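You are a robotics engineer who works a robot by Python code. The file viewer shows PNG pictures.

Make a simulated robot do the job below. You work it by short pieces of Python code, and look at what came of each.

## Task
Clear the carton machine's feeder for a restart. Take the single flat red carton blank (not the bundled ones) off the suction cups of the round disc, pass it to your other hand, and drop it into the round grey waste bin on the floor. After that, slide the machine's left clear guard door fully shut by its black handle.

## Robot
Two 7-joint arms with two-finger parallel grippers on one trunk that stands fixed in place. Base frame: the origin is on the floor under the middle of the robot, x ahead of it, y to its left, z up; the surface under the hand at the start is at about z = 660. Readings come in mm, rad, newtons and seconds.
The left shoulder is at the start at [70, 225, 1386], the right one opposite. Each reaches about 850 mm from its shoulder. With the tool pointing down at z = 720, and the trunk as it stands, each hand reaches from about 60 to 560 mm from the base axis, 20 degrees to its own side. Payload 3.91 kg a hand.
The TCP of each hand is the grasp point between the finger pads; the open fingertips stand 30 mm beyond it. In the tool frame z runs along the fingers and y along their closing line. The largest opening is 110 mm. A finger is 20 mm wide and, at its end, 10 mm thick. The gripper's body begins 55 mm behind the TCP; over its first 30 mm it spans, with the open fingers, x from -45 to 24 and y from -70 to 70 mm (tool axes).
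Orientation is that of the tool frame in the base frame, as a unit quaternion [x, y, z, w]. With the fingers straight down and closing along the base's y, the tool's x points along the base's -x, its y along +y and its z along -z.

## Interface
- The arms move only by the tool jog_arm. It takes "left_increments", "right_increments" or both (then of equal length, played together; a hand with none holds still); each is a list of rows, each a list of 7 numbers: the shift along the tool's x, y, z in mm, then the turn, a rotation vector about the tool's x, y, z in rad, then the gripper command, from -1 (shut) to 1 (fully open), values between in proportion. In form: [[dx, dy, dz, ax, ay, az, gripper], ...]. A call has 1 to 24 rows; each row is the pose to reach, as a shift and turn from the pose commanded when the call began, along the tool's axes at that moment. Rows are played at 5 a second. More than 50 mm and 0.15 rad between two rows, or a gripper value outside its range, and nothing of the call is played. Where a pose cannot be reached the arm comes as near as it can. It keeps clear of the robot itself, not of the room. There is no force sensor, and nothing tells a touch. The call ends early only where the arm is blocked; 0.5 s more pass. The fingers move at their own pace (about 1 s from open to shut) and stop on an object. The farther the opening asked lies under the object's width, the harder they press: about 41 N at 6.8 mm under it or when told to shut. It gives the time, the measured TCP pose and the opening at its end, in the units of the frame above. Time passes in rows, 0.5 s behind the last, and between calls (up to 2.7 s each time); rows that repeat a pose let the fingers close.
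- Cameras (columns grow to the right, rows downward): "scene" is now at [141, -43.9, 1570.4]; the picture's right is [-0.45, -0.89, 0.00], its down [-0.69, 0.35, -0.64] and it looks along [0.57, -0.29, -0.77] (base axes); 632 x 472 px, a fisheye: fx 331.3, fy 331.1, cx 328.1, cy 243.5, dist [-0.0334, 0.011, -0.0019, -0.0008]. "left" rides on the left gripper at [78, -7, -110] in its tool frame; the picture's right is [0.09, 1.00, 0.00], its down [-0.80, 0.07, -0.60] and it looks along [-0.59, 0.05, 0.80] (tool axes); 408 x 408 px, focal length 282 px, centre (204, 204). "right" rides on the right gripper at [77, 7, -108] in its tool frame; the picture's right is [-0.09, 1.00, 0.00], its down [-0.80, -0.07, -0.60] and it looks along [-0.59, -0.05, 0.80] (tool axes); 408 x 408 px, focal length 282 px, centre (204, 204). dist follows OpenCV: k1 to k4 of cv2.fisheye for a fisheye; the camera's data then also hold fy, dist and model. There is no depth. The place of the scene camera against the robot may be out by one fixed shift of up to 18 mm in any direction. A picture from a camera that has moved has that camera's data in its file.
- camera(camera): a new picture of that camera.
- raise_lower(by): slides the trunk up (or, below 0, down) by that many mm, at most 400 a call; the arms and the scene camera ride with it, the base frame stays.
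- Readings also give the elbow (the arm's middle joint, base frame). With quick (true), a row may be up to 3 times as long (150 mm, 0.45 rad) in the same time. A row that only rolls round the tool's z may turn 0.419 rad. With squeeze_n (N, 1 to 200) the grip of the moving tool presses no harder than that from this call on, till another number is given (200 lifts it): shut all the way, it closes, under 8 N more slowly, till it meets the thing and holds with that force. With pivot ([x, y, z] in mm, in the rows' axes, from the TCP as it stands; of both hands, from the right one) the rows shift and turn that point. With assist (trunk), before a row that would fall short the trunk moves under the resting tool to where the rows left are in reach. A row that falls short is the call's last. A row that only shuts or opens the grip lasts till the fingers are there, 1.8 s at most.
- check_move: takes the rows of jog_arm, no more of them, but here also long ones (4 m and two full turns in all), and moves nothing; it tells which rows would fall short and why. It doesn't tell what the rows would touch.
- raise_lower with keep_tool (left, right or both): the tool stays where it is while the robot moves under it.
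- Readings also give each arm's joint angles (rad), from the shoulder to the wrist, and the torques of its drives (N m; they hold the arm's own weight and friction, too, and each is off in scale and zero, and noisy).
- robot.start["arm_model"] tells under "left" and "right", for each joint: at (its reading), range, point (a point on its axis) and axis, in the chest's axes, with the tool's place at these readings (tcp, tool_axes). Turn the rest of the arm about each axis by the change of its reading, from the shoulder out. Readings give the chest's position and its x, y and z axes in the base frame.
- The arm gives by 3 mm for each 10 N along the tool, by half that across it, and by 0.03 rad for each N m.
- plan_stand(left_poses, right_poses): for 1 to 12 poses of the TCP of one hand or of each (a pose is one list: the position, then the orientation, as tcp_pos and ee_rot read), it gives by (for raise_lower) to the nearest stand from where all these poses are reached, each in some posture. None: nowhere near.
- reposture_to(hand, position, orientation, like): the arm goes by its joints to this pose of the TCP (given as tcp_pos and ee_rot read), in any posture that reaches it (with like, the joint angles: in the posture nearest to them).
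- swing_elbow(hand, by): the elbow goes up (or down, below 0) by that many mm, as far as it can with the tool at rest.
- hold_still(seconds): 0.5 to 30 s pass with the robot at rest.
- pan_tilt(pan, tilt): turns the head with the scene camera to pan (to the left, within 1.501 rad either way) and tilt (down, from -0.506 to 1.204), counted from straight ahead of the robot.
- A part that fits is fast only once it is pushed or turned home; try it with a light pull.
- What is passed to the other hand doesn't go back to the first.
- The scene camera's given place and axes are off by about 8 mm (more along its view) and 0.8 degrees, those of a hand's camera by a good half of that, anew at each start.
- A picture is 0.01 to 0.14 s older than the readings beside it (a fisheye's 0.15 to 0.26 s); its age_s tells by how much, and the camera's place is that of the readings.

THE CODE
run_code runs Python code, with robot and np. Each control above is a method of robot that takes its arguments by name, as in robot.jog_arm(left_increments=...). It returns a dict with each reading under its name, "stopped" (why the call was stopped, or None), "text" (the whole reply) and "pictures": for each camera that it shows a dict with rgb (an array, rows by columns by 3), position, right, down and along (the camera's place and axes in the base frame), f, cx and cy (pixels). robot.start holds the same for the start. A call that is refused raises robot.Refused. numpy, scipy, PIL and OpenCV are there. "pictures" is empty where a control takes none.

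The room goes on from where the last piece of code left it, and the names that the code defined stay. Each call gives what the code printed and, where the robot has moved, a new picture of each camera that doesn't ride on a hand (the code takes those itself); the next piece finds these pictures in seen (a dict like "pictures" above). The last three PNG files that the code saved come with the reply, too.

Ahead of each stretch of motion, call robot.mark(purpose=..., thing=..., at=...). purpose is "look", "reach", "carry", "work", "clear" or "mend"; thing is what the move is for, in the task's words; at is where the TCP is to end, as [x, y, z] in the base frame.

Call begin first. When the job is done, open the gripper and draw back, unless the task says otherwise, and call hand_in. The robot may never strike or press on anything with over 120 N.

Request:
begin()

```text
The code runs in /workdir/runs/start0.
clock: 0.0
left_tcp_pos: [368.5, 78.0, 1531.1]
left_ee_rot: [0.001, 1.0, 0.0, -0.001]
left_finger_gap: 109.8
left_joint angles: [2.841, 0.314, -2.395, 1.492, 1.449, 2.007, -1.012]
left_joint torques: [6.4, 1.09, 3.23, -7.56, 0.0, 0.06, 0.11]
left_elbow: [169.0, 306.2, 1656.9]
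right_tcp_pos: [519.9, -365.8, 1531.4]
right_ee_rot: [0.0, 1.0, -0.001, -0.001]
right_finger_gap: 109.9
right_joint angles: [2.543, -0.112, 2.56, 0.908, -1.152, 2.005, 1.58]
right_joint torques: [17.22, -0.7, -0.53, -9.62, -0.02, -0.03, -0.32]
right_elbow: [251.7, -199.6, 1625.6]
trunk travel left (down, up): [-881.0, 59.0]
chest position: [6.0, -0.9, 1385.7]
chest axes: [[1.0, 0.0002, -0.0038], [-0.0002, 1.0, 0.0004], [0.0038, -0.0004, 1.0]]
head pan, tilt: [-0.471, 0.873]
at 0 s; pictures: scene
```

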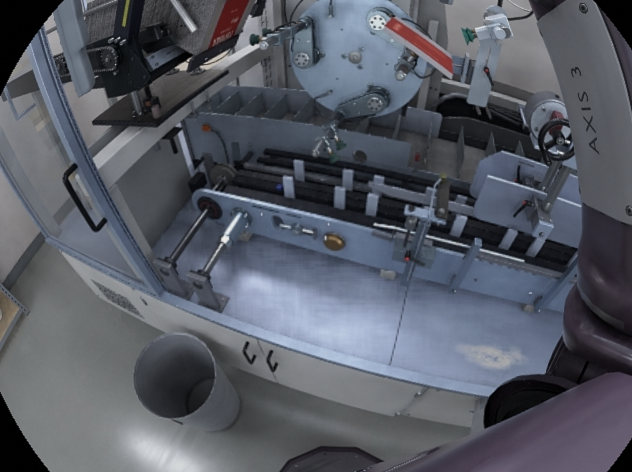

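```python
import json
from PIL import Image
print(robot.start.keys())
for k,v in robot.start.items():
    if k not in ('pictures','text'): print(k, v)
p=robot.start['pictures']['scene']
print({k:v for k,v in p.items() if k!='rgb'})
def save(rgb,name,scale=1,crop=None):
    im=Image.fromarray(rgb)
    if crop: im=im.crop(crop)
    if scale!=1: im=im.resize((int(im.width*scale),int(im.height*scale)),Image.LANCZOS)
    im.save(name)
save(p['rgb'],'s0.png',2)
L=robot.camera(camera='left'); R=robot.camera(camera='right')
print(L.keys())
for r in (L,R):
    for k,q in r['pictures'].items(): print(k,{a:b for a,b in q.items() if a!='rgb'})
save(L['pictures']['left']['rgb'],'l0.png',2)
save(R['pictures']['right']['rgb'],'r0.png',2)
```

```text
dict_keys(['stopped', 'text', 'clock', 'left_tcp_pos', 'left_ee_rot', 'left_finger_gap', 'left_joint angles', 'left_joint torques', 'left_elbow', 'right_tcp_pos', 'right_ee_rot', 'right_finger_gap', 'right_joint angles', 'right_joint torques', 'right_elbow', 'trunk travel left (down, up)', 'chest position', 'chest axes', 'head pan, tilt', 'pictures', 'arm_model'])
stopped None
clock 0.0
left_tcp_pos [368.5, 78.0, 1531.1]
left_ee_rot [0.001, 1.0, 0.0, -0.001]
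left_finger_gap 109.8
left_joint angles [2.841, 0.314, -2.395, 1.492, 1.449, 2.007, -1.012]
left_joint torques [6.4, 1.09, 3.23, -7.56, 0.0, 0.06, 0.11]
left_elbow [169.0, 306.2, 1656.9]
right_tcp_pos [519.9, -365.8, 1531.4]
right_ee_rot [0.0, 1.0, -0.001, -0.001]
right_finger_gap 109.9
right_joint angles [2.543, -0.112, 2.56, 0.908, -1.152, 2.005, 1.58]
right_joint torques [17.22, -0.7, -0.53, -9.62, -0.02, -0.03, -0.32]
right_elbow [251.7, -199.6, 1625.6]
trunk travel left (down, up) [-881.0, 59.0]
chest position [6.0, -0.9, 1385.7]
chest axes [[1.0, 0.0002, -0.0038], [-0.0002, 1.0, 0.0004], [0.0038, -0.0004, 1.0]]
head pan, tilt [-0.471, 0.873]
arm_model {'left': {'at': [2.8407, 0.31468, -2.39529, 1.49261, 1.4481, 2.00765, -1.01281], 'range': [[-1.15192, 2.96706], [-0.40143, 2.56563], [-2.56563, 2.56563], [0.03491, 2.51327], [-1.46608, 1.46608], [-2.00713, 2.00713], [-3.00197, 3.00197]], 'point': [[64.7, 155.6, 0.4], [64.7, 225.6, 0.4], [89.7, 253.5, 82.2], [163.5, 305.6, 272.8], [391.0, 136.3, 307.3], [354.8, 78.6, 338.8], [355.2, 78.6, 283.8]], 'axis': [[0.0, -1.0, 0.0004], [-0.9562, 0.0001, 0.2928], [-0.2784, -0.3099, -0.9091], [0.5826, 0.698, -0.4163], [-0.2179, -0.3593, -0.9074], [0.8484, -0.5293, 0.0059], [-0.0067, 0.0004, 1.0]], 'slides': [False, False, False, False, False, False, False], 'tcp': [356.1, 78.6, 148.8], 'tool_axes': [[-1.0, -0.0001, -0.0067], [-0.0001, 1.0, -0.0004], [0.0067, -0.0004, -1.0]]}, 'right': {'at': [2.54364, -0.11153, 2.56075, 0.90722, -1.15139, 2.00591, 1.57935], 'range': [[-1.15192, 2.96706], [-0.40143, 2.56563], [-2.56563, 2.56563], [0.03491, 2.51327], [-1.46608, 1.46608], [-2.00713, 2.00713], [-3.00197, 3.00197]], 'point': [[64.7, -154.4, 0.5], [64.7, -224.4, 0.5], [114.7, -214.4, 74.7], [246.1, -201.9, 239.2], [506.8, -296.3, 308.3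], [507.1, -364.2, 340.1], [507.5, -364.3, 285.1]], 'axis': [[0.0, -1.0, 0.0004], [0.8287, -0.0002, -0.5597], [0.5562, 0.1116, 0.8235], [0.4026, 0.8307, -0.3846], [-0.0096, 0.4239, 0.9056], [0.9999, 0.0085, 0.0066], [0.0066, -0.0027, -1.0]], 'slides': [False, False, False, False, False, False, False], 'tcp': [508.4, -364.7, 150.1], 'tool_axes': [[-1.0, -0.0001, -0.0066], [0.0, 1.0, -0.0027], [0.0066, -0.0027, -1.0]]}}
{'position': array([ 141. ,  -43.9, 1570.4]), 'right': array([-0.4536, -0.8912,  0.0014]), 'down': array([-0.6853,  0.3478, -0.6398]), 'along': array([ 0.5697, -0.2912, -0.7685]), 'f': 331.3, 'cx': 328.1, 'cy': 243.5, 'fy': 331.1, 'dist': array([-0.0334,  0.011 , -0.0019, -0.0008]), 'model': 'fisheye', 'age_s': 0.198}
dict_keys(['stopped', 'text', 'taken', 'pictures'])
left {'position': array([ 290.3,   68.7, 1641.3]), 'right': array([-8.94e-02,  9.96e-01, -2.00e-04]), 'down': array([0.8017, 0.072 , 0.5932]), 'along': array([ 0.5909,  0.053 , -0.805 ]), 'f': 282.4, 'cx': 204.0, 'cy': 204.0, 'age_s': 0.023}
right {'position': array([ 443.2, -358.8, 1640.3]), 'right': array([ 0.0876,  0.9961, -0.0015]), 'down': array([ 0.8011, -0.0696,  0.5945]), 'along': array([ 0.5921, -0.0533, -0.8041]), 'f': 282.4, 'cx': 204.0, 'cy': 204.0, 'age_s': 0.013}
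at 0 s; pictures: s0.png, l0.png, r0.png
```

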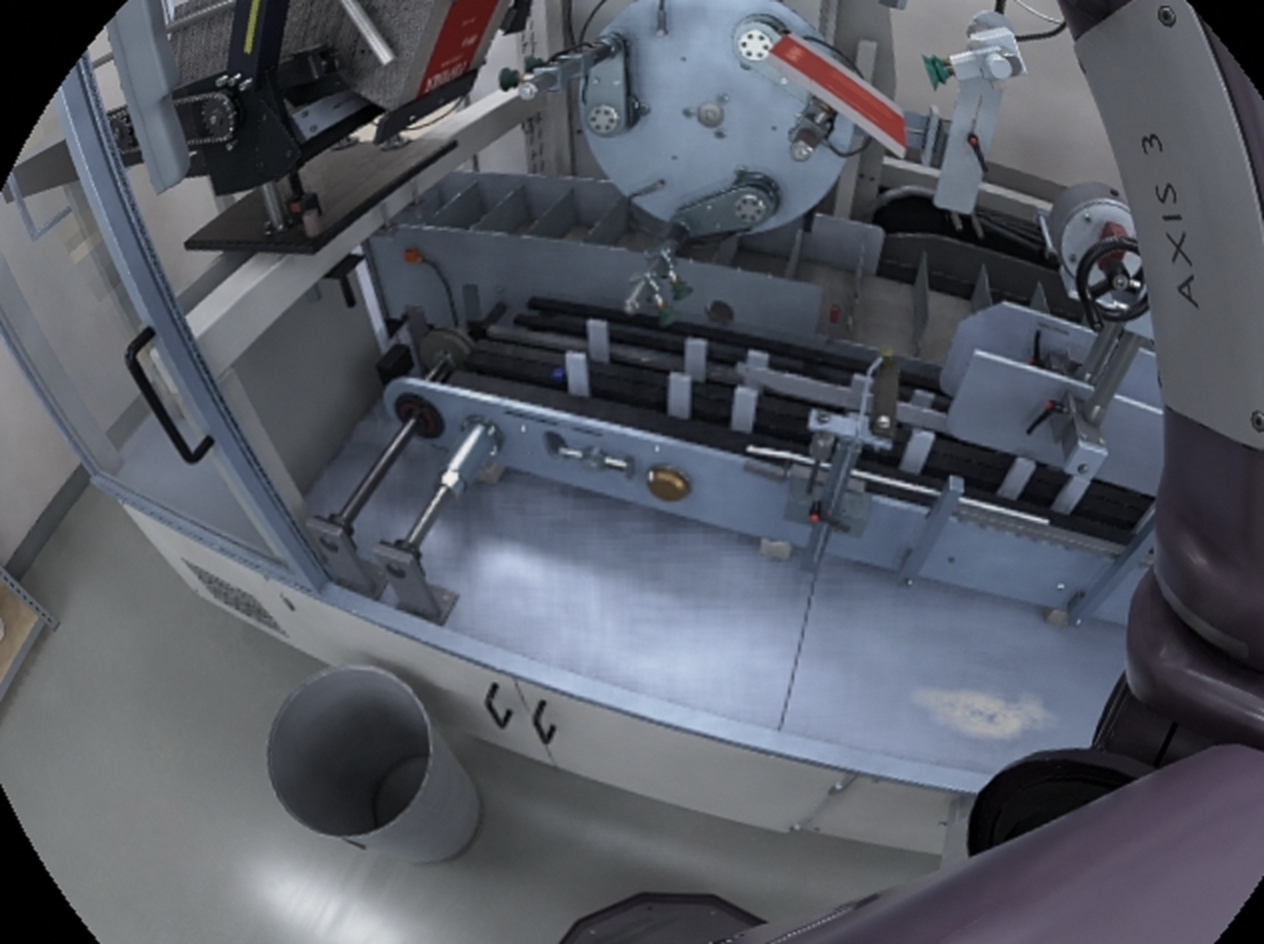

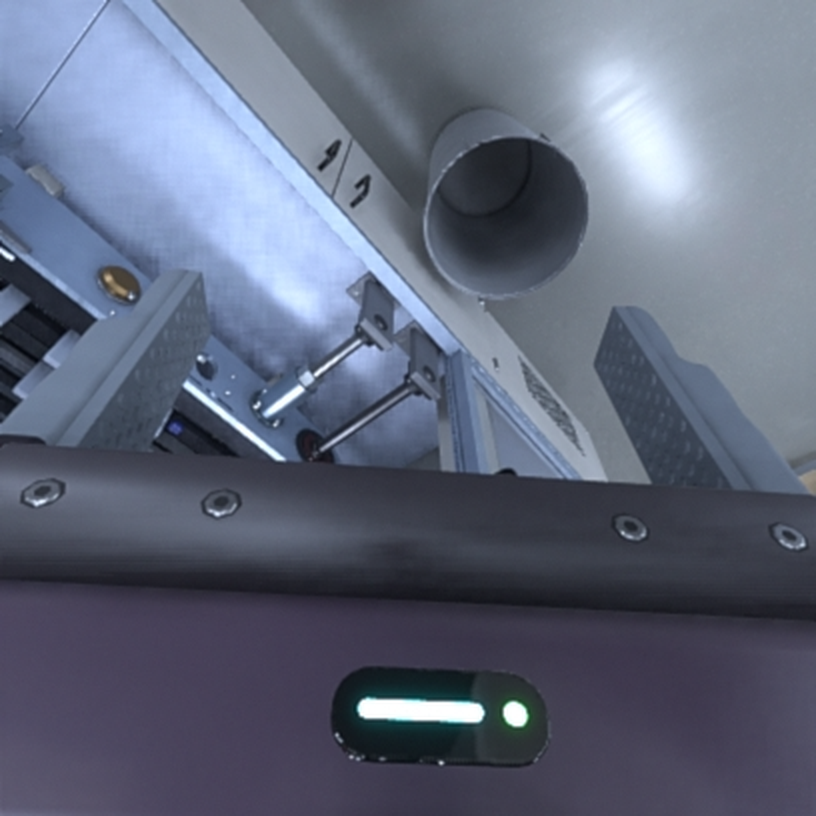

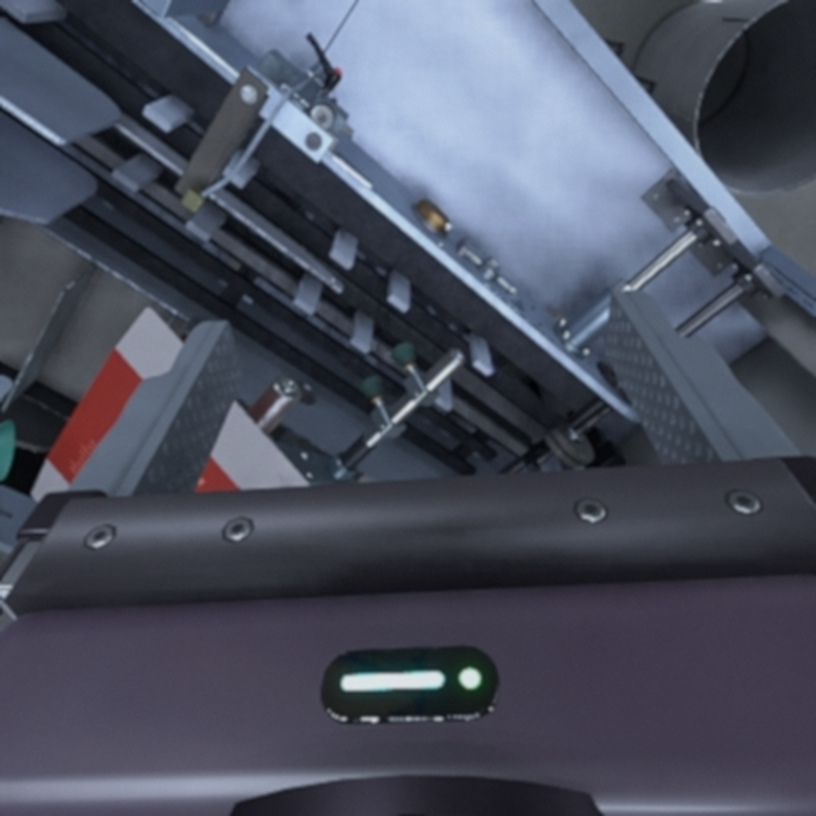

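```python
import cv2
from scipy.spatial.transform import Rotation as Rot
np.set_printoptions(precision=3,suppress=True,linewidth=160)
def ray(p,u,v):
    x=(u-p['cx'])/p['f']; y=(v-p['cy'])/p.get('fy',p['f'])
    if p.get('model')=='fisheye':
        td=np.hypot(x,y); k=p['dist']; t=td
        for _ in range(20):
            f=t*(1+k[0]*t**2+k[1]*t**4+k[2]*t**6+k[3]*t**8)-td
            df=1+3*k[0]*t**2+5*k[1]*t**4+7*k[2]*t**6+9*k[3]*t**8
            t-=f/df
        s=np.sin(t)/max(td,1e-9)
        d=np.array([x*s,y*s,np.cos(t)])
    else:
        d=np.array([x,y,1.]); d/=np.linalg.norm(d)
    w=d[0]*np.array(p['right'])+d[1]*np.array(p['down'])+d[2]*np.array(p['along'])
    return np.array(p['position'],float), w/np.linalg.norm(w)
def proj(p,X):
    d=np.array(X,float)-p['position']
    c=np.array([d@p['right'],d@p['down'],d@p['along']])
    if p.get('model')=='fisheye':
        r=np.hypot(c[0],c[1]); t=np.arctan2(r,c[2]); k=p['dist']
        td=t*(1+k[0]*t**2+k[1]*t**4+k[2]*t**6+k[3]*t**8)
        return np.array([p['cx']+p['f']*td*c[0]/r, p['cy']+p['fy']*td*c[1]/r])
    return np.array([p['cx']+p['f']*c[0]/c[2], p['cy']+p['f']*c[1]/c[2]])
def tri(obs):
    A=np.zeros((3,3)); b=np.zeros(3); rs=[]
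    for p,u,v in obs:
        o,d=ray(p,u,v); M=np.eye(3)-np.outer(d,d); A+=M; b+=M@o; rs.append((o,M))
    X=np.linalg.solve(A,b)
    return X,np.array([np.linalg.norm(M@(X-o)) for o,M in rs])
def onz(p,u,v,z):
    o,d=ray(p,u,v); return o+d*(z-o[2])/d[2]
def onplane(p,u,v,P0,n):
    o,d=ray(p,u,v); return o+d*((np.array(P0)-o)@n)/(d@n)
from PIL import ImageDraw
def zoom(p,name,box,scale,pts=None,grid=20,gamma=1.0):
    rgb=p['rgb']
    if gamma!=1.0: rgb=(255*(rgb/255.)**gamma).astype(np.uint8)
    im=Image.fromarray(rgb).crop(box); im=im.resize((int(im.width*scale),int(im.height*scale)),Image.BICUBIC)
    d=ImageDraw.Draw(im)
    if grid:
        for u in range((box[0]//grid+1)*grid,box[2],grid):
            x=(u-box[0]+.5)*scale; d.line([(x,0),(x,8)],fill=(255,255,0)); d.text((x+2,8),str(u),fill=(255,255,0))
        for v in range((box[1]//grid+1)*grid,box[3],grid):
            y=(v-box[1]+.5)*scale; d.line([(0,y),(8,y)],fill=(255,255,0)); d.text((10,y-5),str(v),fill=(255,255,0))
    if pts is not None:
        for i,q in enumerate(pts):
            x=(q[0]-box[0]+.5)*scale; y=(q[1]-box[1]+.5)*scale
            d.ellipse([x-3,y-3,x+3,y+3],outline=(0,255,0)); d.text((x+4,y+2),str(i),fill=(0,255,0))
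    im.save(name)
S0=robot.start['pictures']['scene']; L0=L['pictures']['left']; R0=R['pictures']['right']
zoom(S0,'a.png',(330,0,530,130),6)
zoom(R0,'b.png',(0,130,200,270),6)
zoom(S0,'c.png',(0,60,220,330),4)
```

```text
at 0 s; pictures: a.png, b.png, c.png
```

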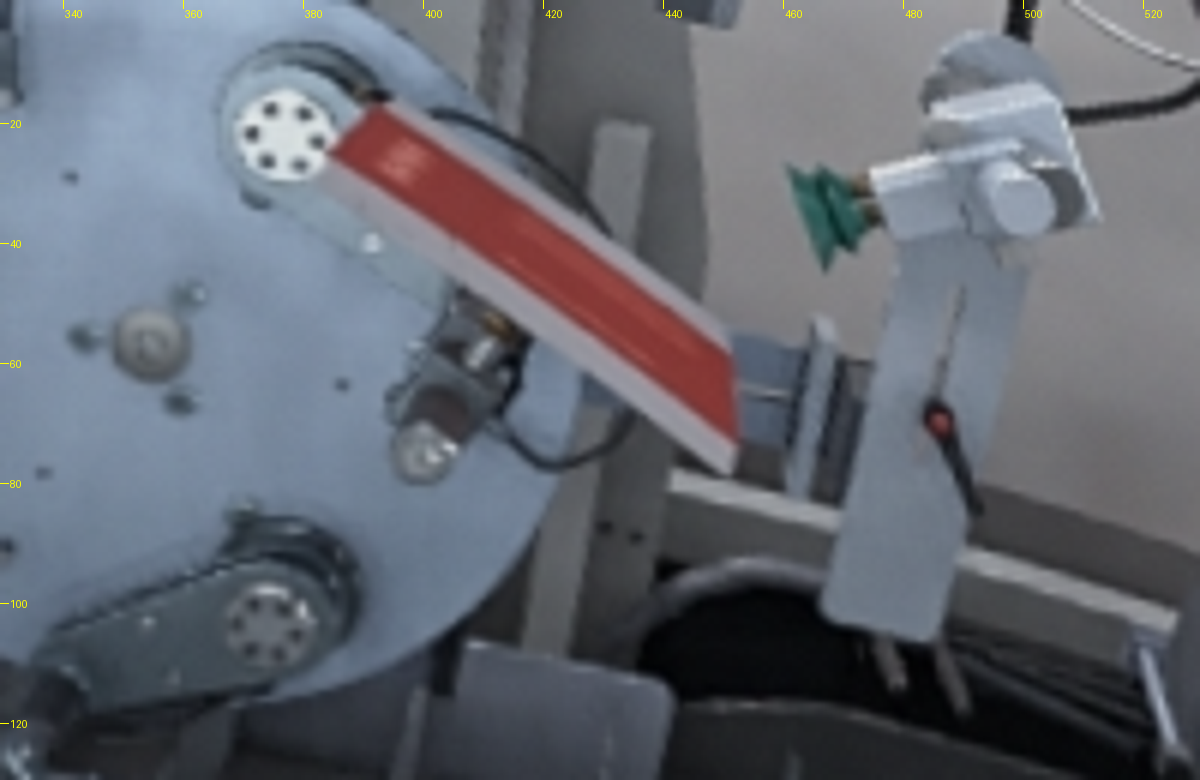

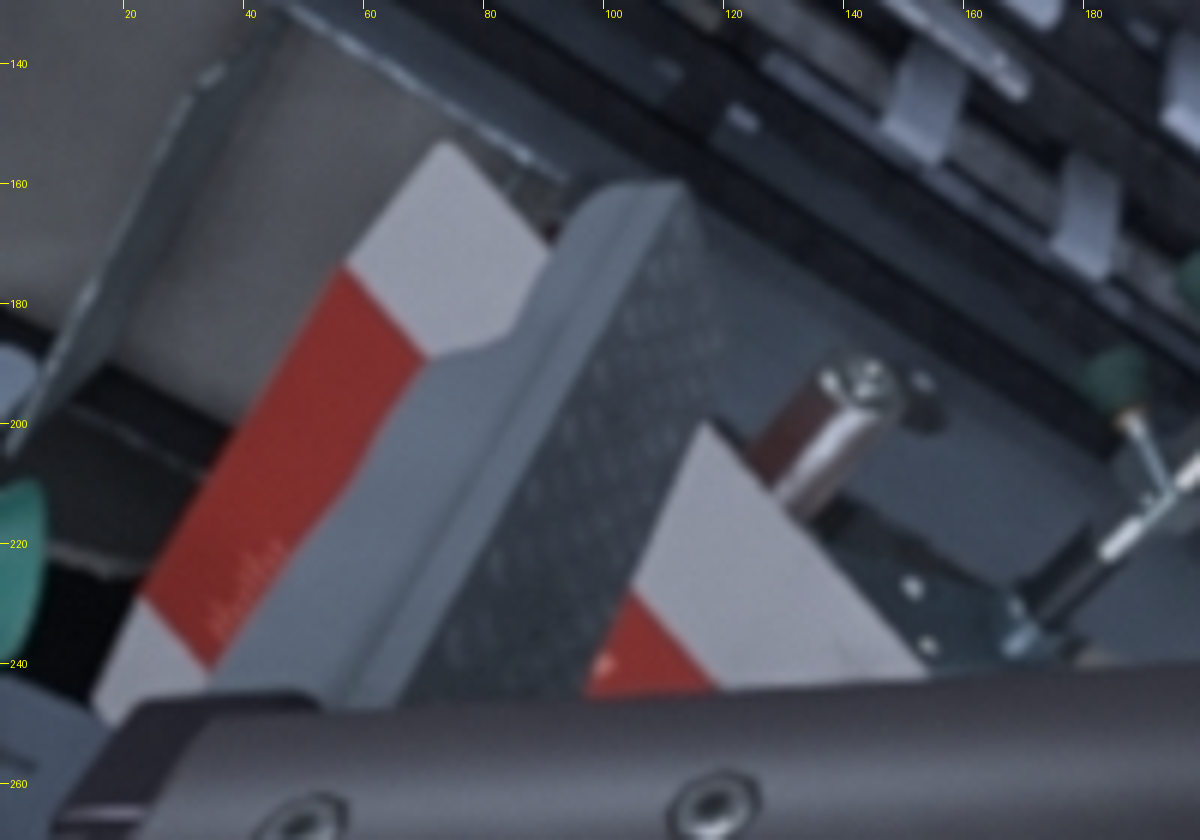

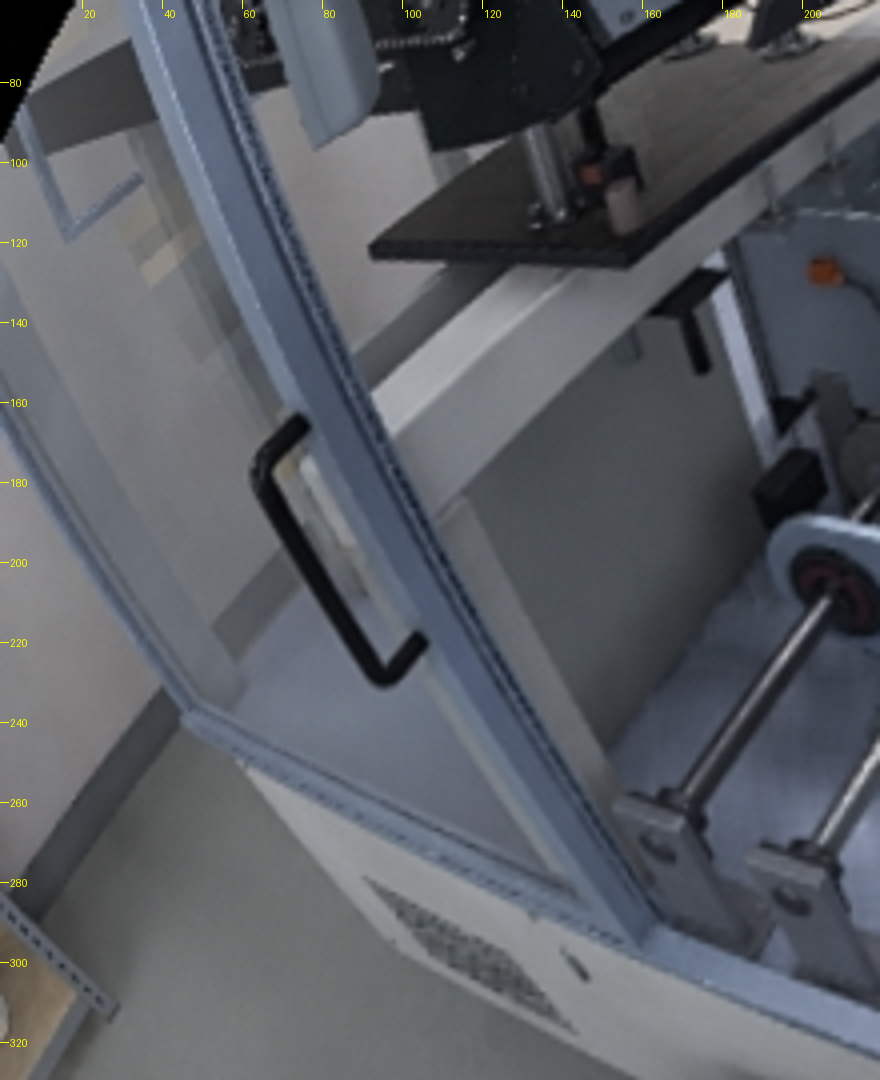

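```python
def T(name,*obs):
    X,r=tri(obs); print(name,X.round(1),r.round(1)); return X
T('gold',(S0,334.5,241),(L0,59,142),(R0,215,108))
T('gold SL',(S0,334.5,241),(L0,59,142))
T('gold SR',(S0,334.5,241),(R0,215,108))
b1=T('blank near right',(S0,451.5,78.5),(R0,74,153))
b2=T('red near right',(S0,453,73),(R0,57,174))
b3=T('red far right',(S0,451,57),(R0,23,229))
b4=T('far right',(S0,449.5,54),(R0,15,246))
T('rod end',(S0,400,75.5),(R0,143,194))
T('door foot',(S0,161,295),(L0,230,175),(R0,385,125))
zoom(L0,'a.png',(130,20,330,250),5)
zoom(S0,'b.png',(100,240,320,450),5)
zoom(R0,'c.png',(240,0,408,200),5)
```

```text
gold [ 705.2 -353.   809.5] [0.8 4.6 4.9]
gold SL [ 693.7 -347.   823.8] [1. 1.]
gold SR [ 708.7 -353.   807.7] [2.6 2.6]
blank near right [ 565.6 -519.4 1355.6] [6.7 6.7]
red near right [ 589.8 -548.6 1355.9] [6.6 6.6]
red far right [ 664.7 -620.3 1362.5] [4.5 4.5]
far right [ 698.5 -650.9 1357.4] [4.3 4.3]
rod end [ 643.  -458.8 1334.8] [2.4 2.4]
door foot [846.  224.1 694.4] [2.7 8.8 9.8]
at 0 s; pictures: a.png, b.png, c.png
```

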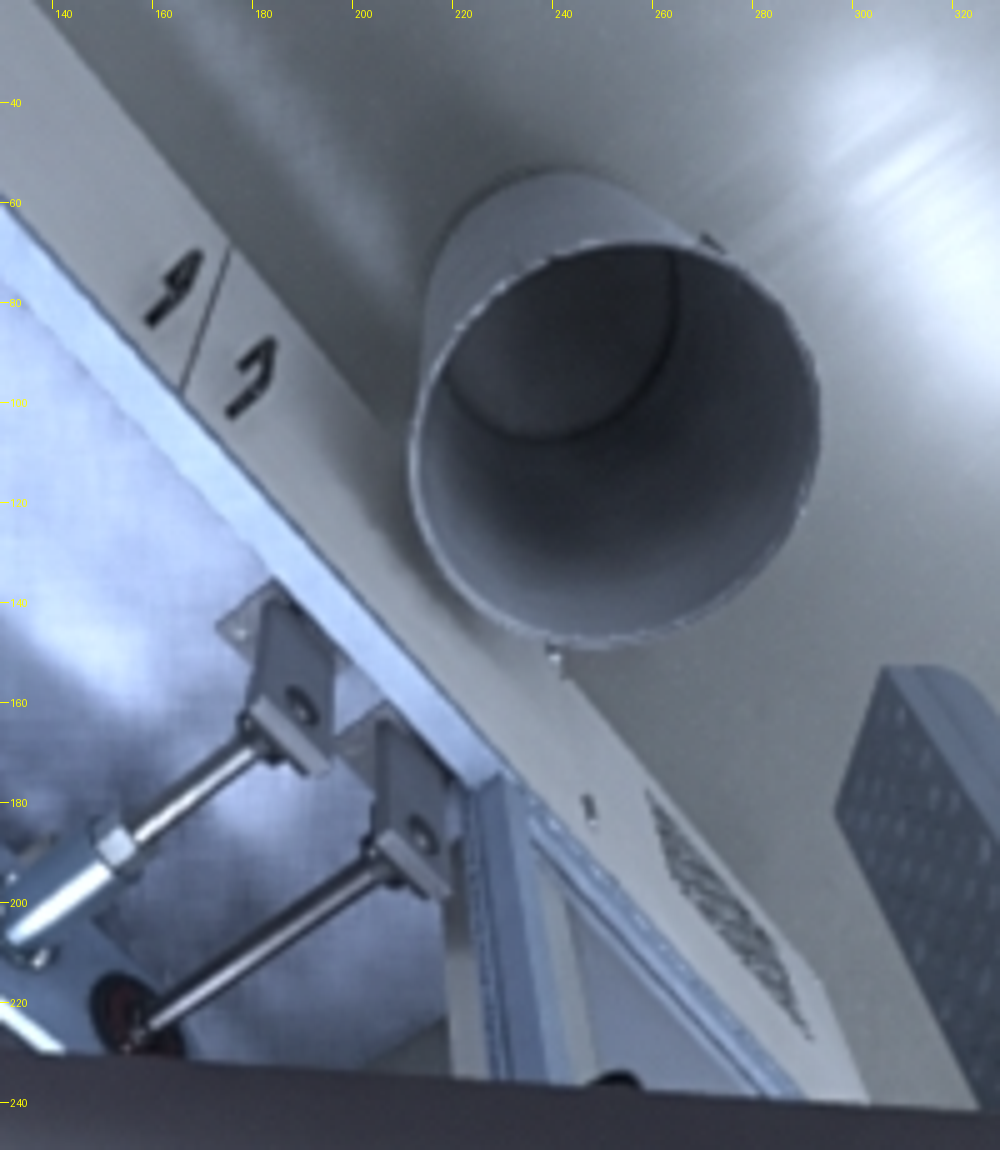

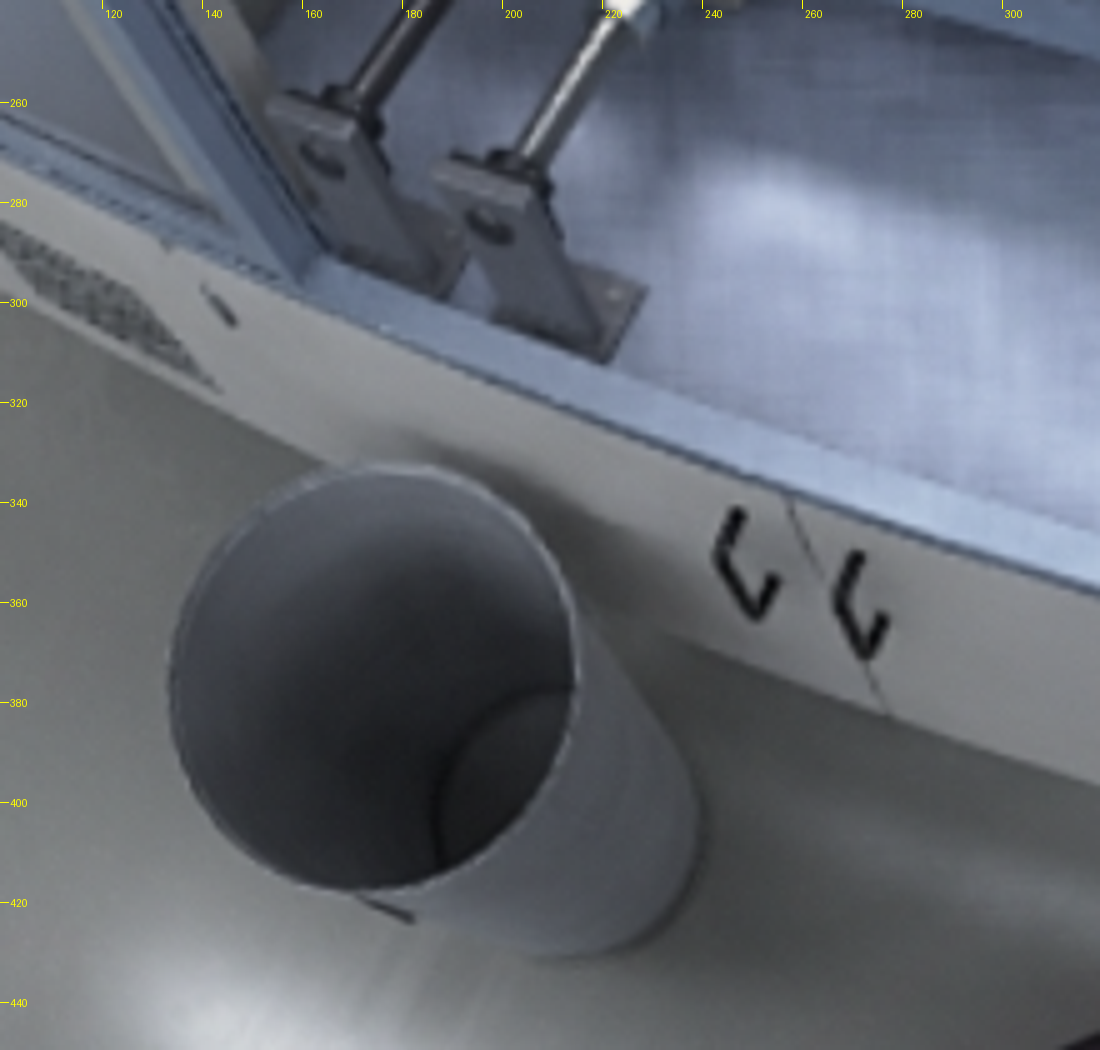

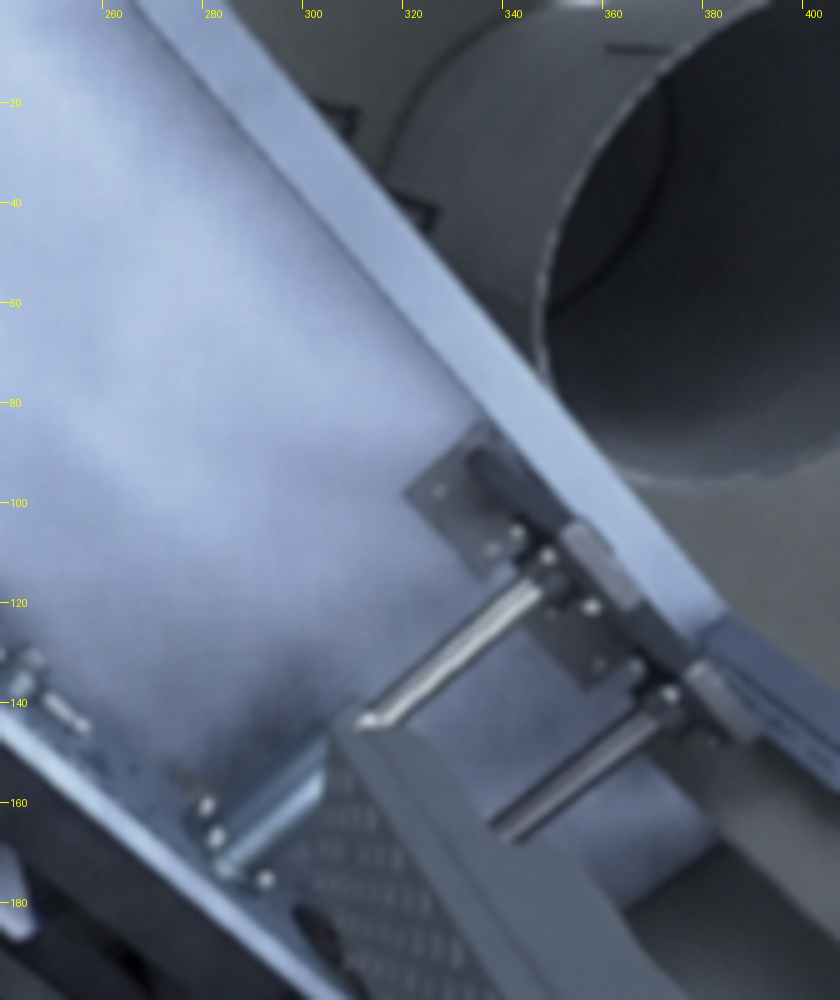

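```python
robot.mark(purpose="look",thing="red carton blank and the guard frame round it",at=[519.9,-365.8,1531.4])
r=robot.pan_tilt(pan=-0.47,tilt=0.3)
print(r['text'])
S1=robot.camera(camera='scene')['pictures']['scene']
print({k:v for k,v in S1.items() if k!='rgb'})
zoom(S1,'a.png',(0,0,632,472),2,grid=50)
```

```text
clock: 1.4
left_tcp_pos: [368.5, 78.2, 1530.6]
left_ee_rot: [0.001, 1.0, 0.0, -0.001]
left_finger_gap: 109.8
left_joint angles: [2.84, 0.316, -2.396, 1.494, 1.449, 2.007, -1.012]
left_joint torques: [6.12, 0.74, 3.23, -7.81, -0.03, 0.09, 0.17]
left_elbow: [169.0, 306.2, 1656.9]
right_tcp_pos: [520.0, -365.7, 1531.8]
right_ee_rot: [0.0, 1.0, -0.001, -0.001]
right_finger_gap: 109.9
right_joint angles: [2.543, -0.112, 2.559, 0.906, -1.147, 2.009, 1.583]
right_joint torques: [17.24, -0.28, -0.28, -9.06, -0.03, -0.09, -0.4]
right_elbow: [253.5, -203.0, 1624.9]
trunk travel left (down, up): [-881.0, 59.0]
chest position: [6.0, -0.9, 1385.7]
chest axes: [[1.0, 0.0, -0.0038], [0.0, 1.0, 0.0004], [0.0038, -0.0004, 1.0]]
head pan, tilt: [-0.471, 0.298]
{'position': array([ 163.7,  -55.4, 1634.1]), 'right': array([-0.454, -0.891,  0.001]), 'down': array([-0.266,  0.134, -0.955]), 'along': array([ 0.851, -0.434, -0.298]), 'f': 331.3, 'cx': 328.1, 'cy': 243.5, 'fy': 331.1, 'dist': array([-0.033,  0.011, -0.002, -0.001]), 'model': 'fisheye', 'age_s': 0.212}
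at 1 s; pictures: scene, a.png
```

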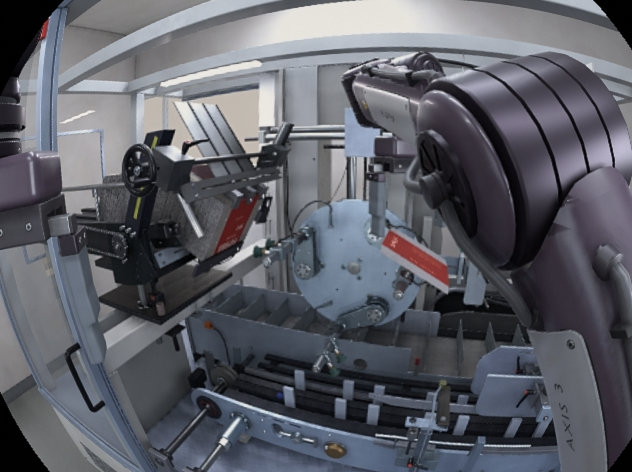

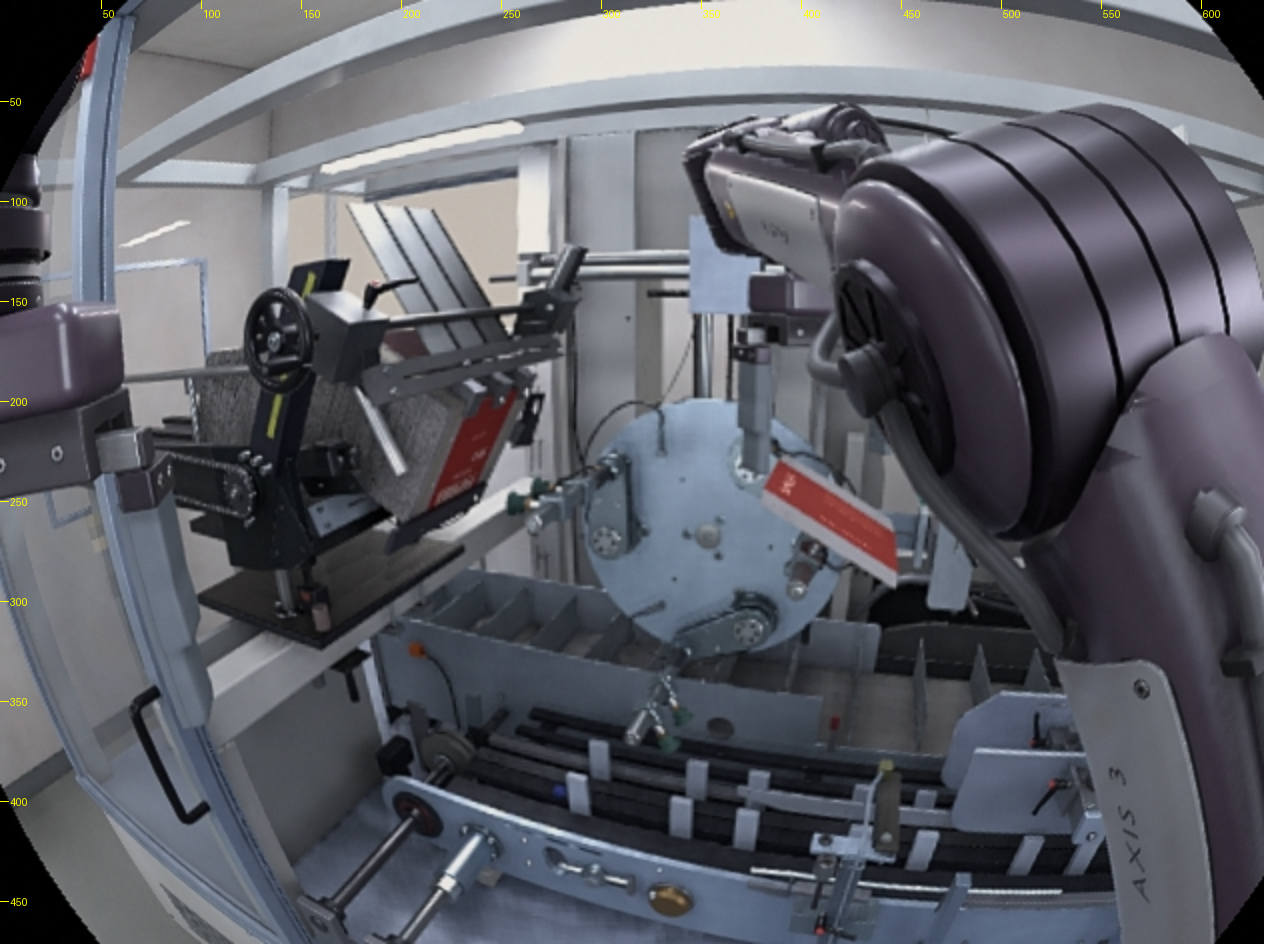

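```python
def plane_from(p,pts):
    ds=np.array([ray(p,u,v)[1] for u,v in pts]); n=np.linalg.svd(ds)[2][-1]
    return np.array(p['position'],float),n,(ds@n)
pS=plane_from(S0,[(160,296.5),(200,316),(257,337.5),(319,357.5)])
pL=plane_from(L0,[(130,58),(165.5,99),(200,139.5),(230,174)])
pR=plane_from(R0,[(285,0),(316,37),(348,77),(385,123)])
print(pS[2],pL[2],pR[2])
N=np.array([pS[1],pL[1],pR[1]]); d=np.linalg.svd(N)[2][-1]; print('dir',d,np.degrees(np.arctan2(d[1],d[0])))
for z in (660,680,700):
    print(z)
    for p,pts in ((S0,[(160,296.5),(319,357.5)]),(L0,[(130,58),(230,174)]),(R0,[(285,0),(385,123)])):
        a,b=[onz(p,u,v,z) for u,v in pts]; e=(b-a)/np.linalg.norm(b-a); e*=np.sign(e[0]); n=np.array([e[1],-e[0],0])
        print('  ',a.round(),b.round(),np.degrees(np.arctan2(e[1],e[0])).round(2),(a@n).round(1),(b@n).round(1))
# bin
rimS=[(133.5,376),(178,332),(215,374),(172,417),(145,347),(205,345),(205,402),(144,405)]
rimL=[(212,112),(258,68),(293,106),(249,148),(224,82),(282,78),(281,135),(222,137)]
rimR=[(347.5,65),(380,95.5),(358,30),(392,0),(405,91)]
def circ(P):
    A=np.c_[2*P[:,0],2*P[:,1],np.ones(len(P))]; s=np.linalg.lstsq(A,(P[:,:2]**2).sum(1),rcond=None)[0]
    return s[:2],np.sqrt(s[2]+s[0]**2+s[1]**2)
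for z in (400,450,500,550,600):
    print(z,[ (c.round(),round(rr)) for c,rr in [circ(np.array([onz(p,u,v,z) for u,v in pts])) for p,pts in ((S0,rimS),(L0,rimL),(R0,rimR))]])
zoom(S1,'a.png',(350,200,490,320),8)
zoom(S1,'b.png',(20,300,180,472),6)
```

```text
[ 0.003 -0.003 -0.001  0.002] [-0.     0.    -0.001  0.   ] [ 0.001 -0.001 -0.     0.   ]
dir [-0.714 -0.7   -0.005] -135.595680332996
660
   [867. 241. 660.] [ 447. -172.  660.] 44.55 436.1 436.1
   [ 467. -148.  660.] [853. 224. 660.] 43.9 430.1 430.1
   [ 474. -134.  660.] [864. 249. 660.] 44.52 427.9 427.9
680
   [851. 235. 680.] [ 440. -169.  680.] 44.55 429.4 429.4
   [ 463. -143.  680.] [841. 220. 680.] 43.9 424.4 424.4
   [ 473. -139.  680.] [855. 237. 680.] 44.52 430.8 430.8
700
   [835. 229. 700.] [ 434. -166.  700.] 44.55 422.6 422.6
   [ 460. -139.  700.] [830. 217. 700.] 43.9 418.7 418.7
   [ 473. -143.  700.] [847. 224. 700.] 44.52 433.6 433.6
400 [(array([699., 349.]), 182), (array([679., 317.]), 176), (array([679., 367.]), 178)]
450 [(array([675., 332.]), 174), (array([663., 307.]), 169), (array([669., 338.]), 171)]
500 [(array([651., 315.]), 166), (array([648., 297.]), 162), (array([660., 309.]), 164)]
550 [(array([627., 298.]), 159), (array([632., 287.]), 155), (array([650., 279.]), 157)]
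600 [(array([604., 282.]), 151), (array([616., 277.]), 148), (array([641., 250.]), 149)]
at 1 s; pictures: a.png, b.png
```

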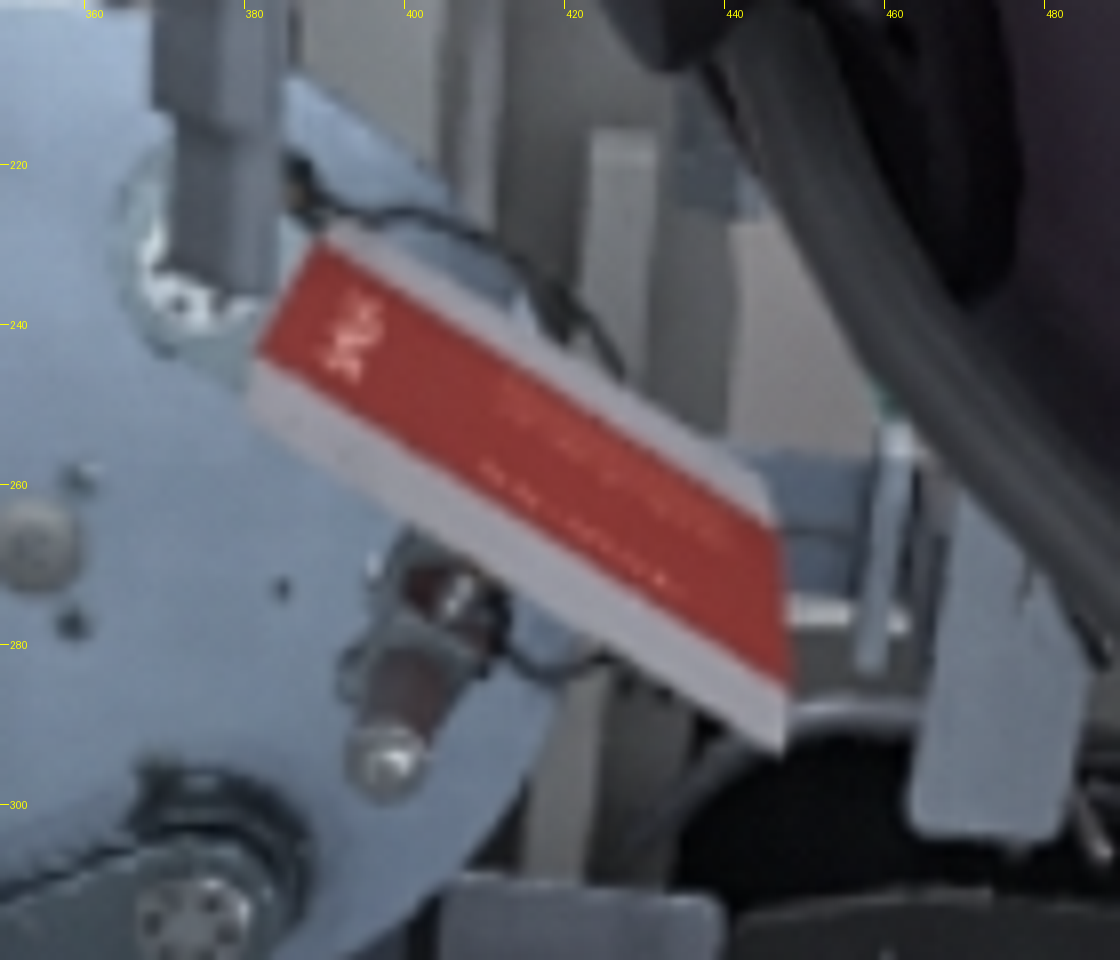

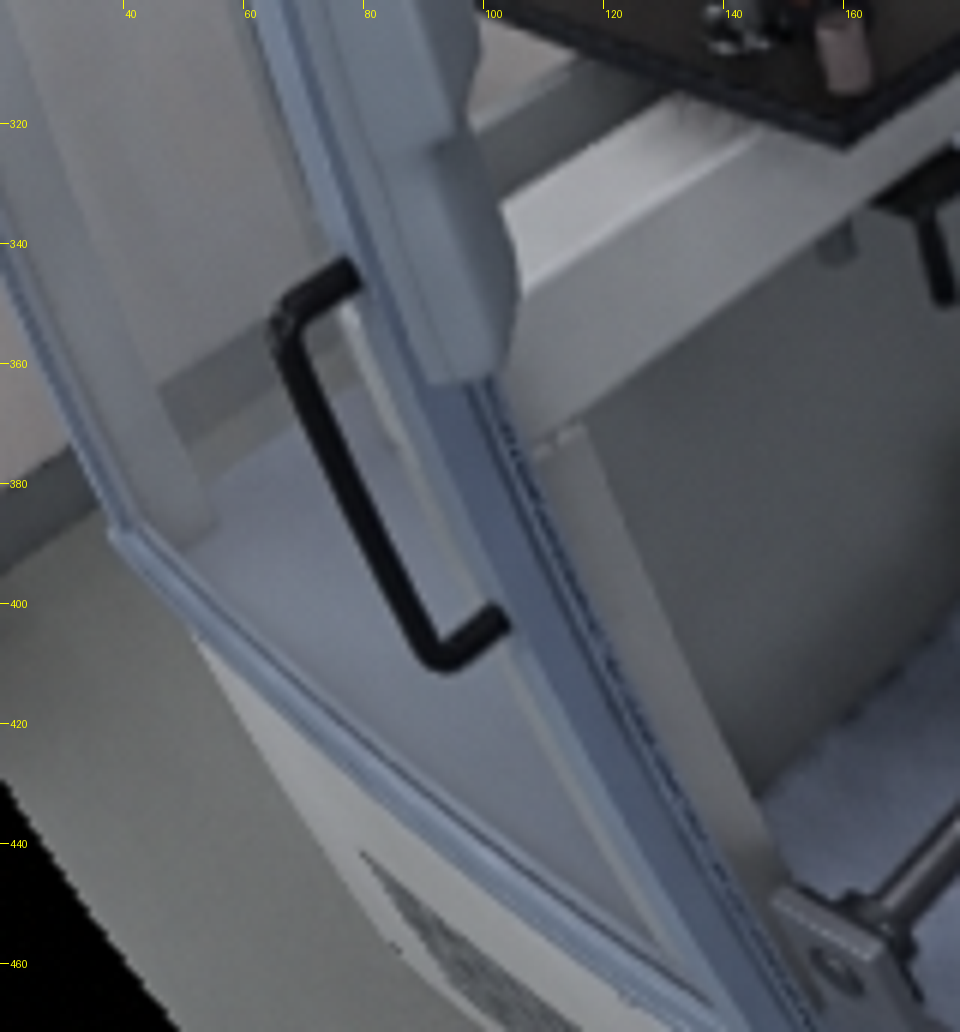

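```python
th=np.radians(44.4)
EU=np.array([np.cos(th),np.sin(th),0]); EN=np.array([np.sin(th),-np.cos(th),0]); EZ=np.array([0,0,1.])
def M(X): X=np.array(X,float); return np.array([X@EU,X@EN,X[2]])
def B(u,n,z): return u*EU+n*EN+z*EZ
def onn(p,u,v,n): return M(onplane(p,u,v,n*EN,EN))
print('door far corner',onn(S0,46,239,428),onn(S1,38,389,428))
print('door foot',onn(S0,160,296,428))
print('handle feet',onn(S0,75,165,428),onn(S0,105,219,428),onn(S1,78,344,428),onn(S1,103,402,428))
for n in (370,380,390):
    print('handle bends',onn(S0,64.5,177,n),onn(S0,95,229,n),onn(S1,66.5,353,n),onn(S1,93,409,n))
for nm,a,b in (('near right',(451.5,78.5),(447,293.5)),('near left',(381,28.5),(379.5,252)),('red near left',(384.3,24.7),(381.2,243.3)),('red near right',(453,73),(448.5,286)),('red far left',(392.3,16.3),(389.3,229.5)),('red far right',(451,57),(446.5,265.5))):
    X,r=tri([(S0,*a),(S1,*b)]); print(nm,M(X),r)
for n in (767,):
    print(onn(S0,451.5,78.5,n),onn(S1,447,293.5,n),onn(S1,379.5,252,n))
for n in (804,):
    print(onn(S0,453,73,n),onn(S1,448.5,286,n),onn(S0,384.3,24.7,n),onn(S1,381.2,243.3,n))
print('seam',M(onz(S0,390,364,660)),M(onz(S0,408,283,660)))
print('cabinet seam',onn(S0,257,338,430),onn(S0,430,387,430))
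zoom(S0,'a.png',(280,110,480,290),6)
zoom(R0,'b.png',(60,0,290,240),5)
zoom(S1,'c.png',(270,310,470,472),6)
```

```text
door far corner [1701.829  428.     639.448] [1755.319  428.     593.743]
door foot [770.998 428.    682.957]
handle feet [ 791.756  428.    1239.337] [ 792.371  428.    1054.638] [ 796.387  428.    1230.747] [ 798.125  428.    1041.014]
handle bends [ 740.263  370.    1259.863] [ 745.334  370.    1092.261] [ 743.178  370.    1256.828] [ 740.768  370.    1090.525]
handle bends [ 768.191  380.    1246.923] [ 773.474  380.    1072.337] [ 773.981  380.    1239.353] [ 771.459  380.    1065.346]
handle bends [ 796.12   390.    1233.982] [ 801.614  390.    1052.413] [ 804.784  390.    1221.877] [ 802.15   390.    1040.166]
near right [  35.16   745.48  1362.916] [0.046 0.046]
near left [ 169.404  711.212 1444.506] [1.001 1.001]
red near left [ 178.799  792.937 1435.875] [0.228 0.228]
red near right [  32.092  780.647 1363.748] [0.291 0.291]
red far left [ 178.987  900.889 1437.876] [0.62 0.62]
red far right [  36.281  889.818 1367.612] [0.945 0.945]
[  33.988  767.    1355.655] [  33.546  767.    1353.053] [ 177.427  767.    1425.685]
[  31.029  804.    1356.289] [  30.074  804.    1353.712] [ 180.38  804.   1433.65] [ 180.776  804.    1432.417]
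seam [ -2.56  477.348 660.   ] [  3.676 771.555 660.   ]
cabinet seam [394.918 430.    660.529] [-129.502  430.     681.285]
at 1 s; pictures: a.png, b.png, c.png
```

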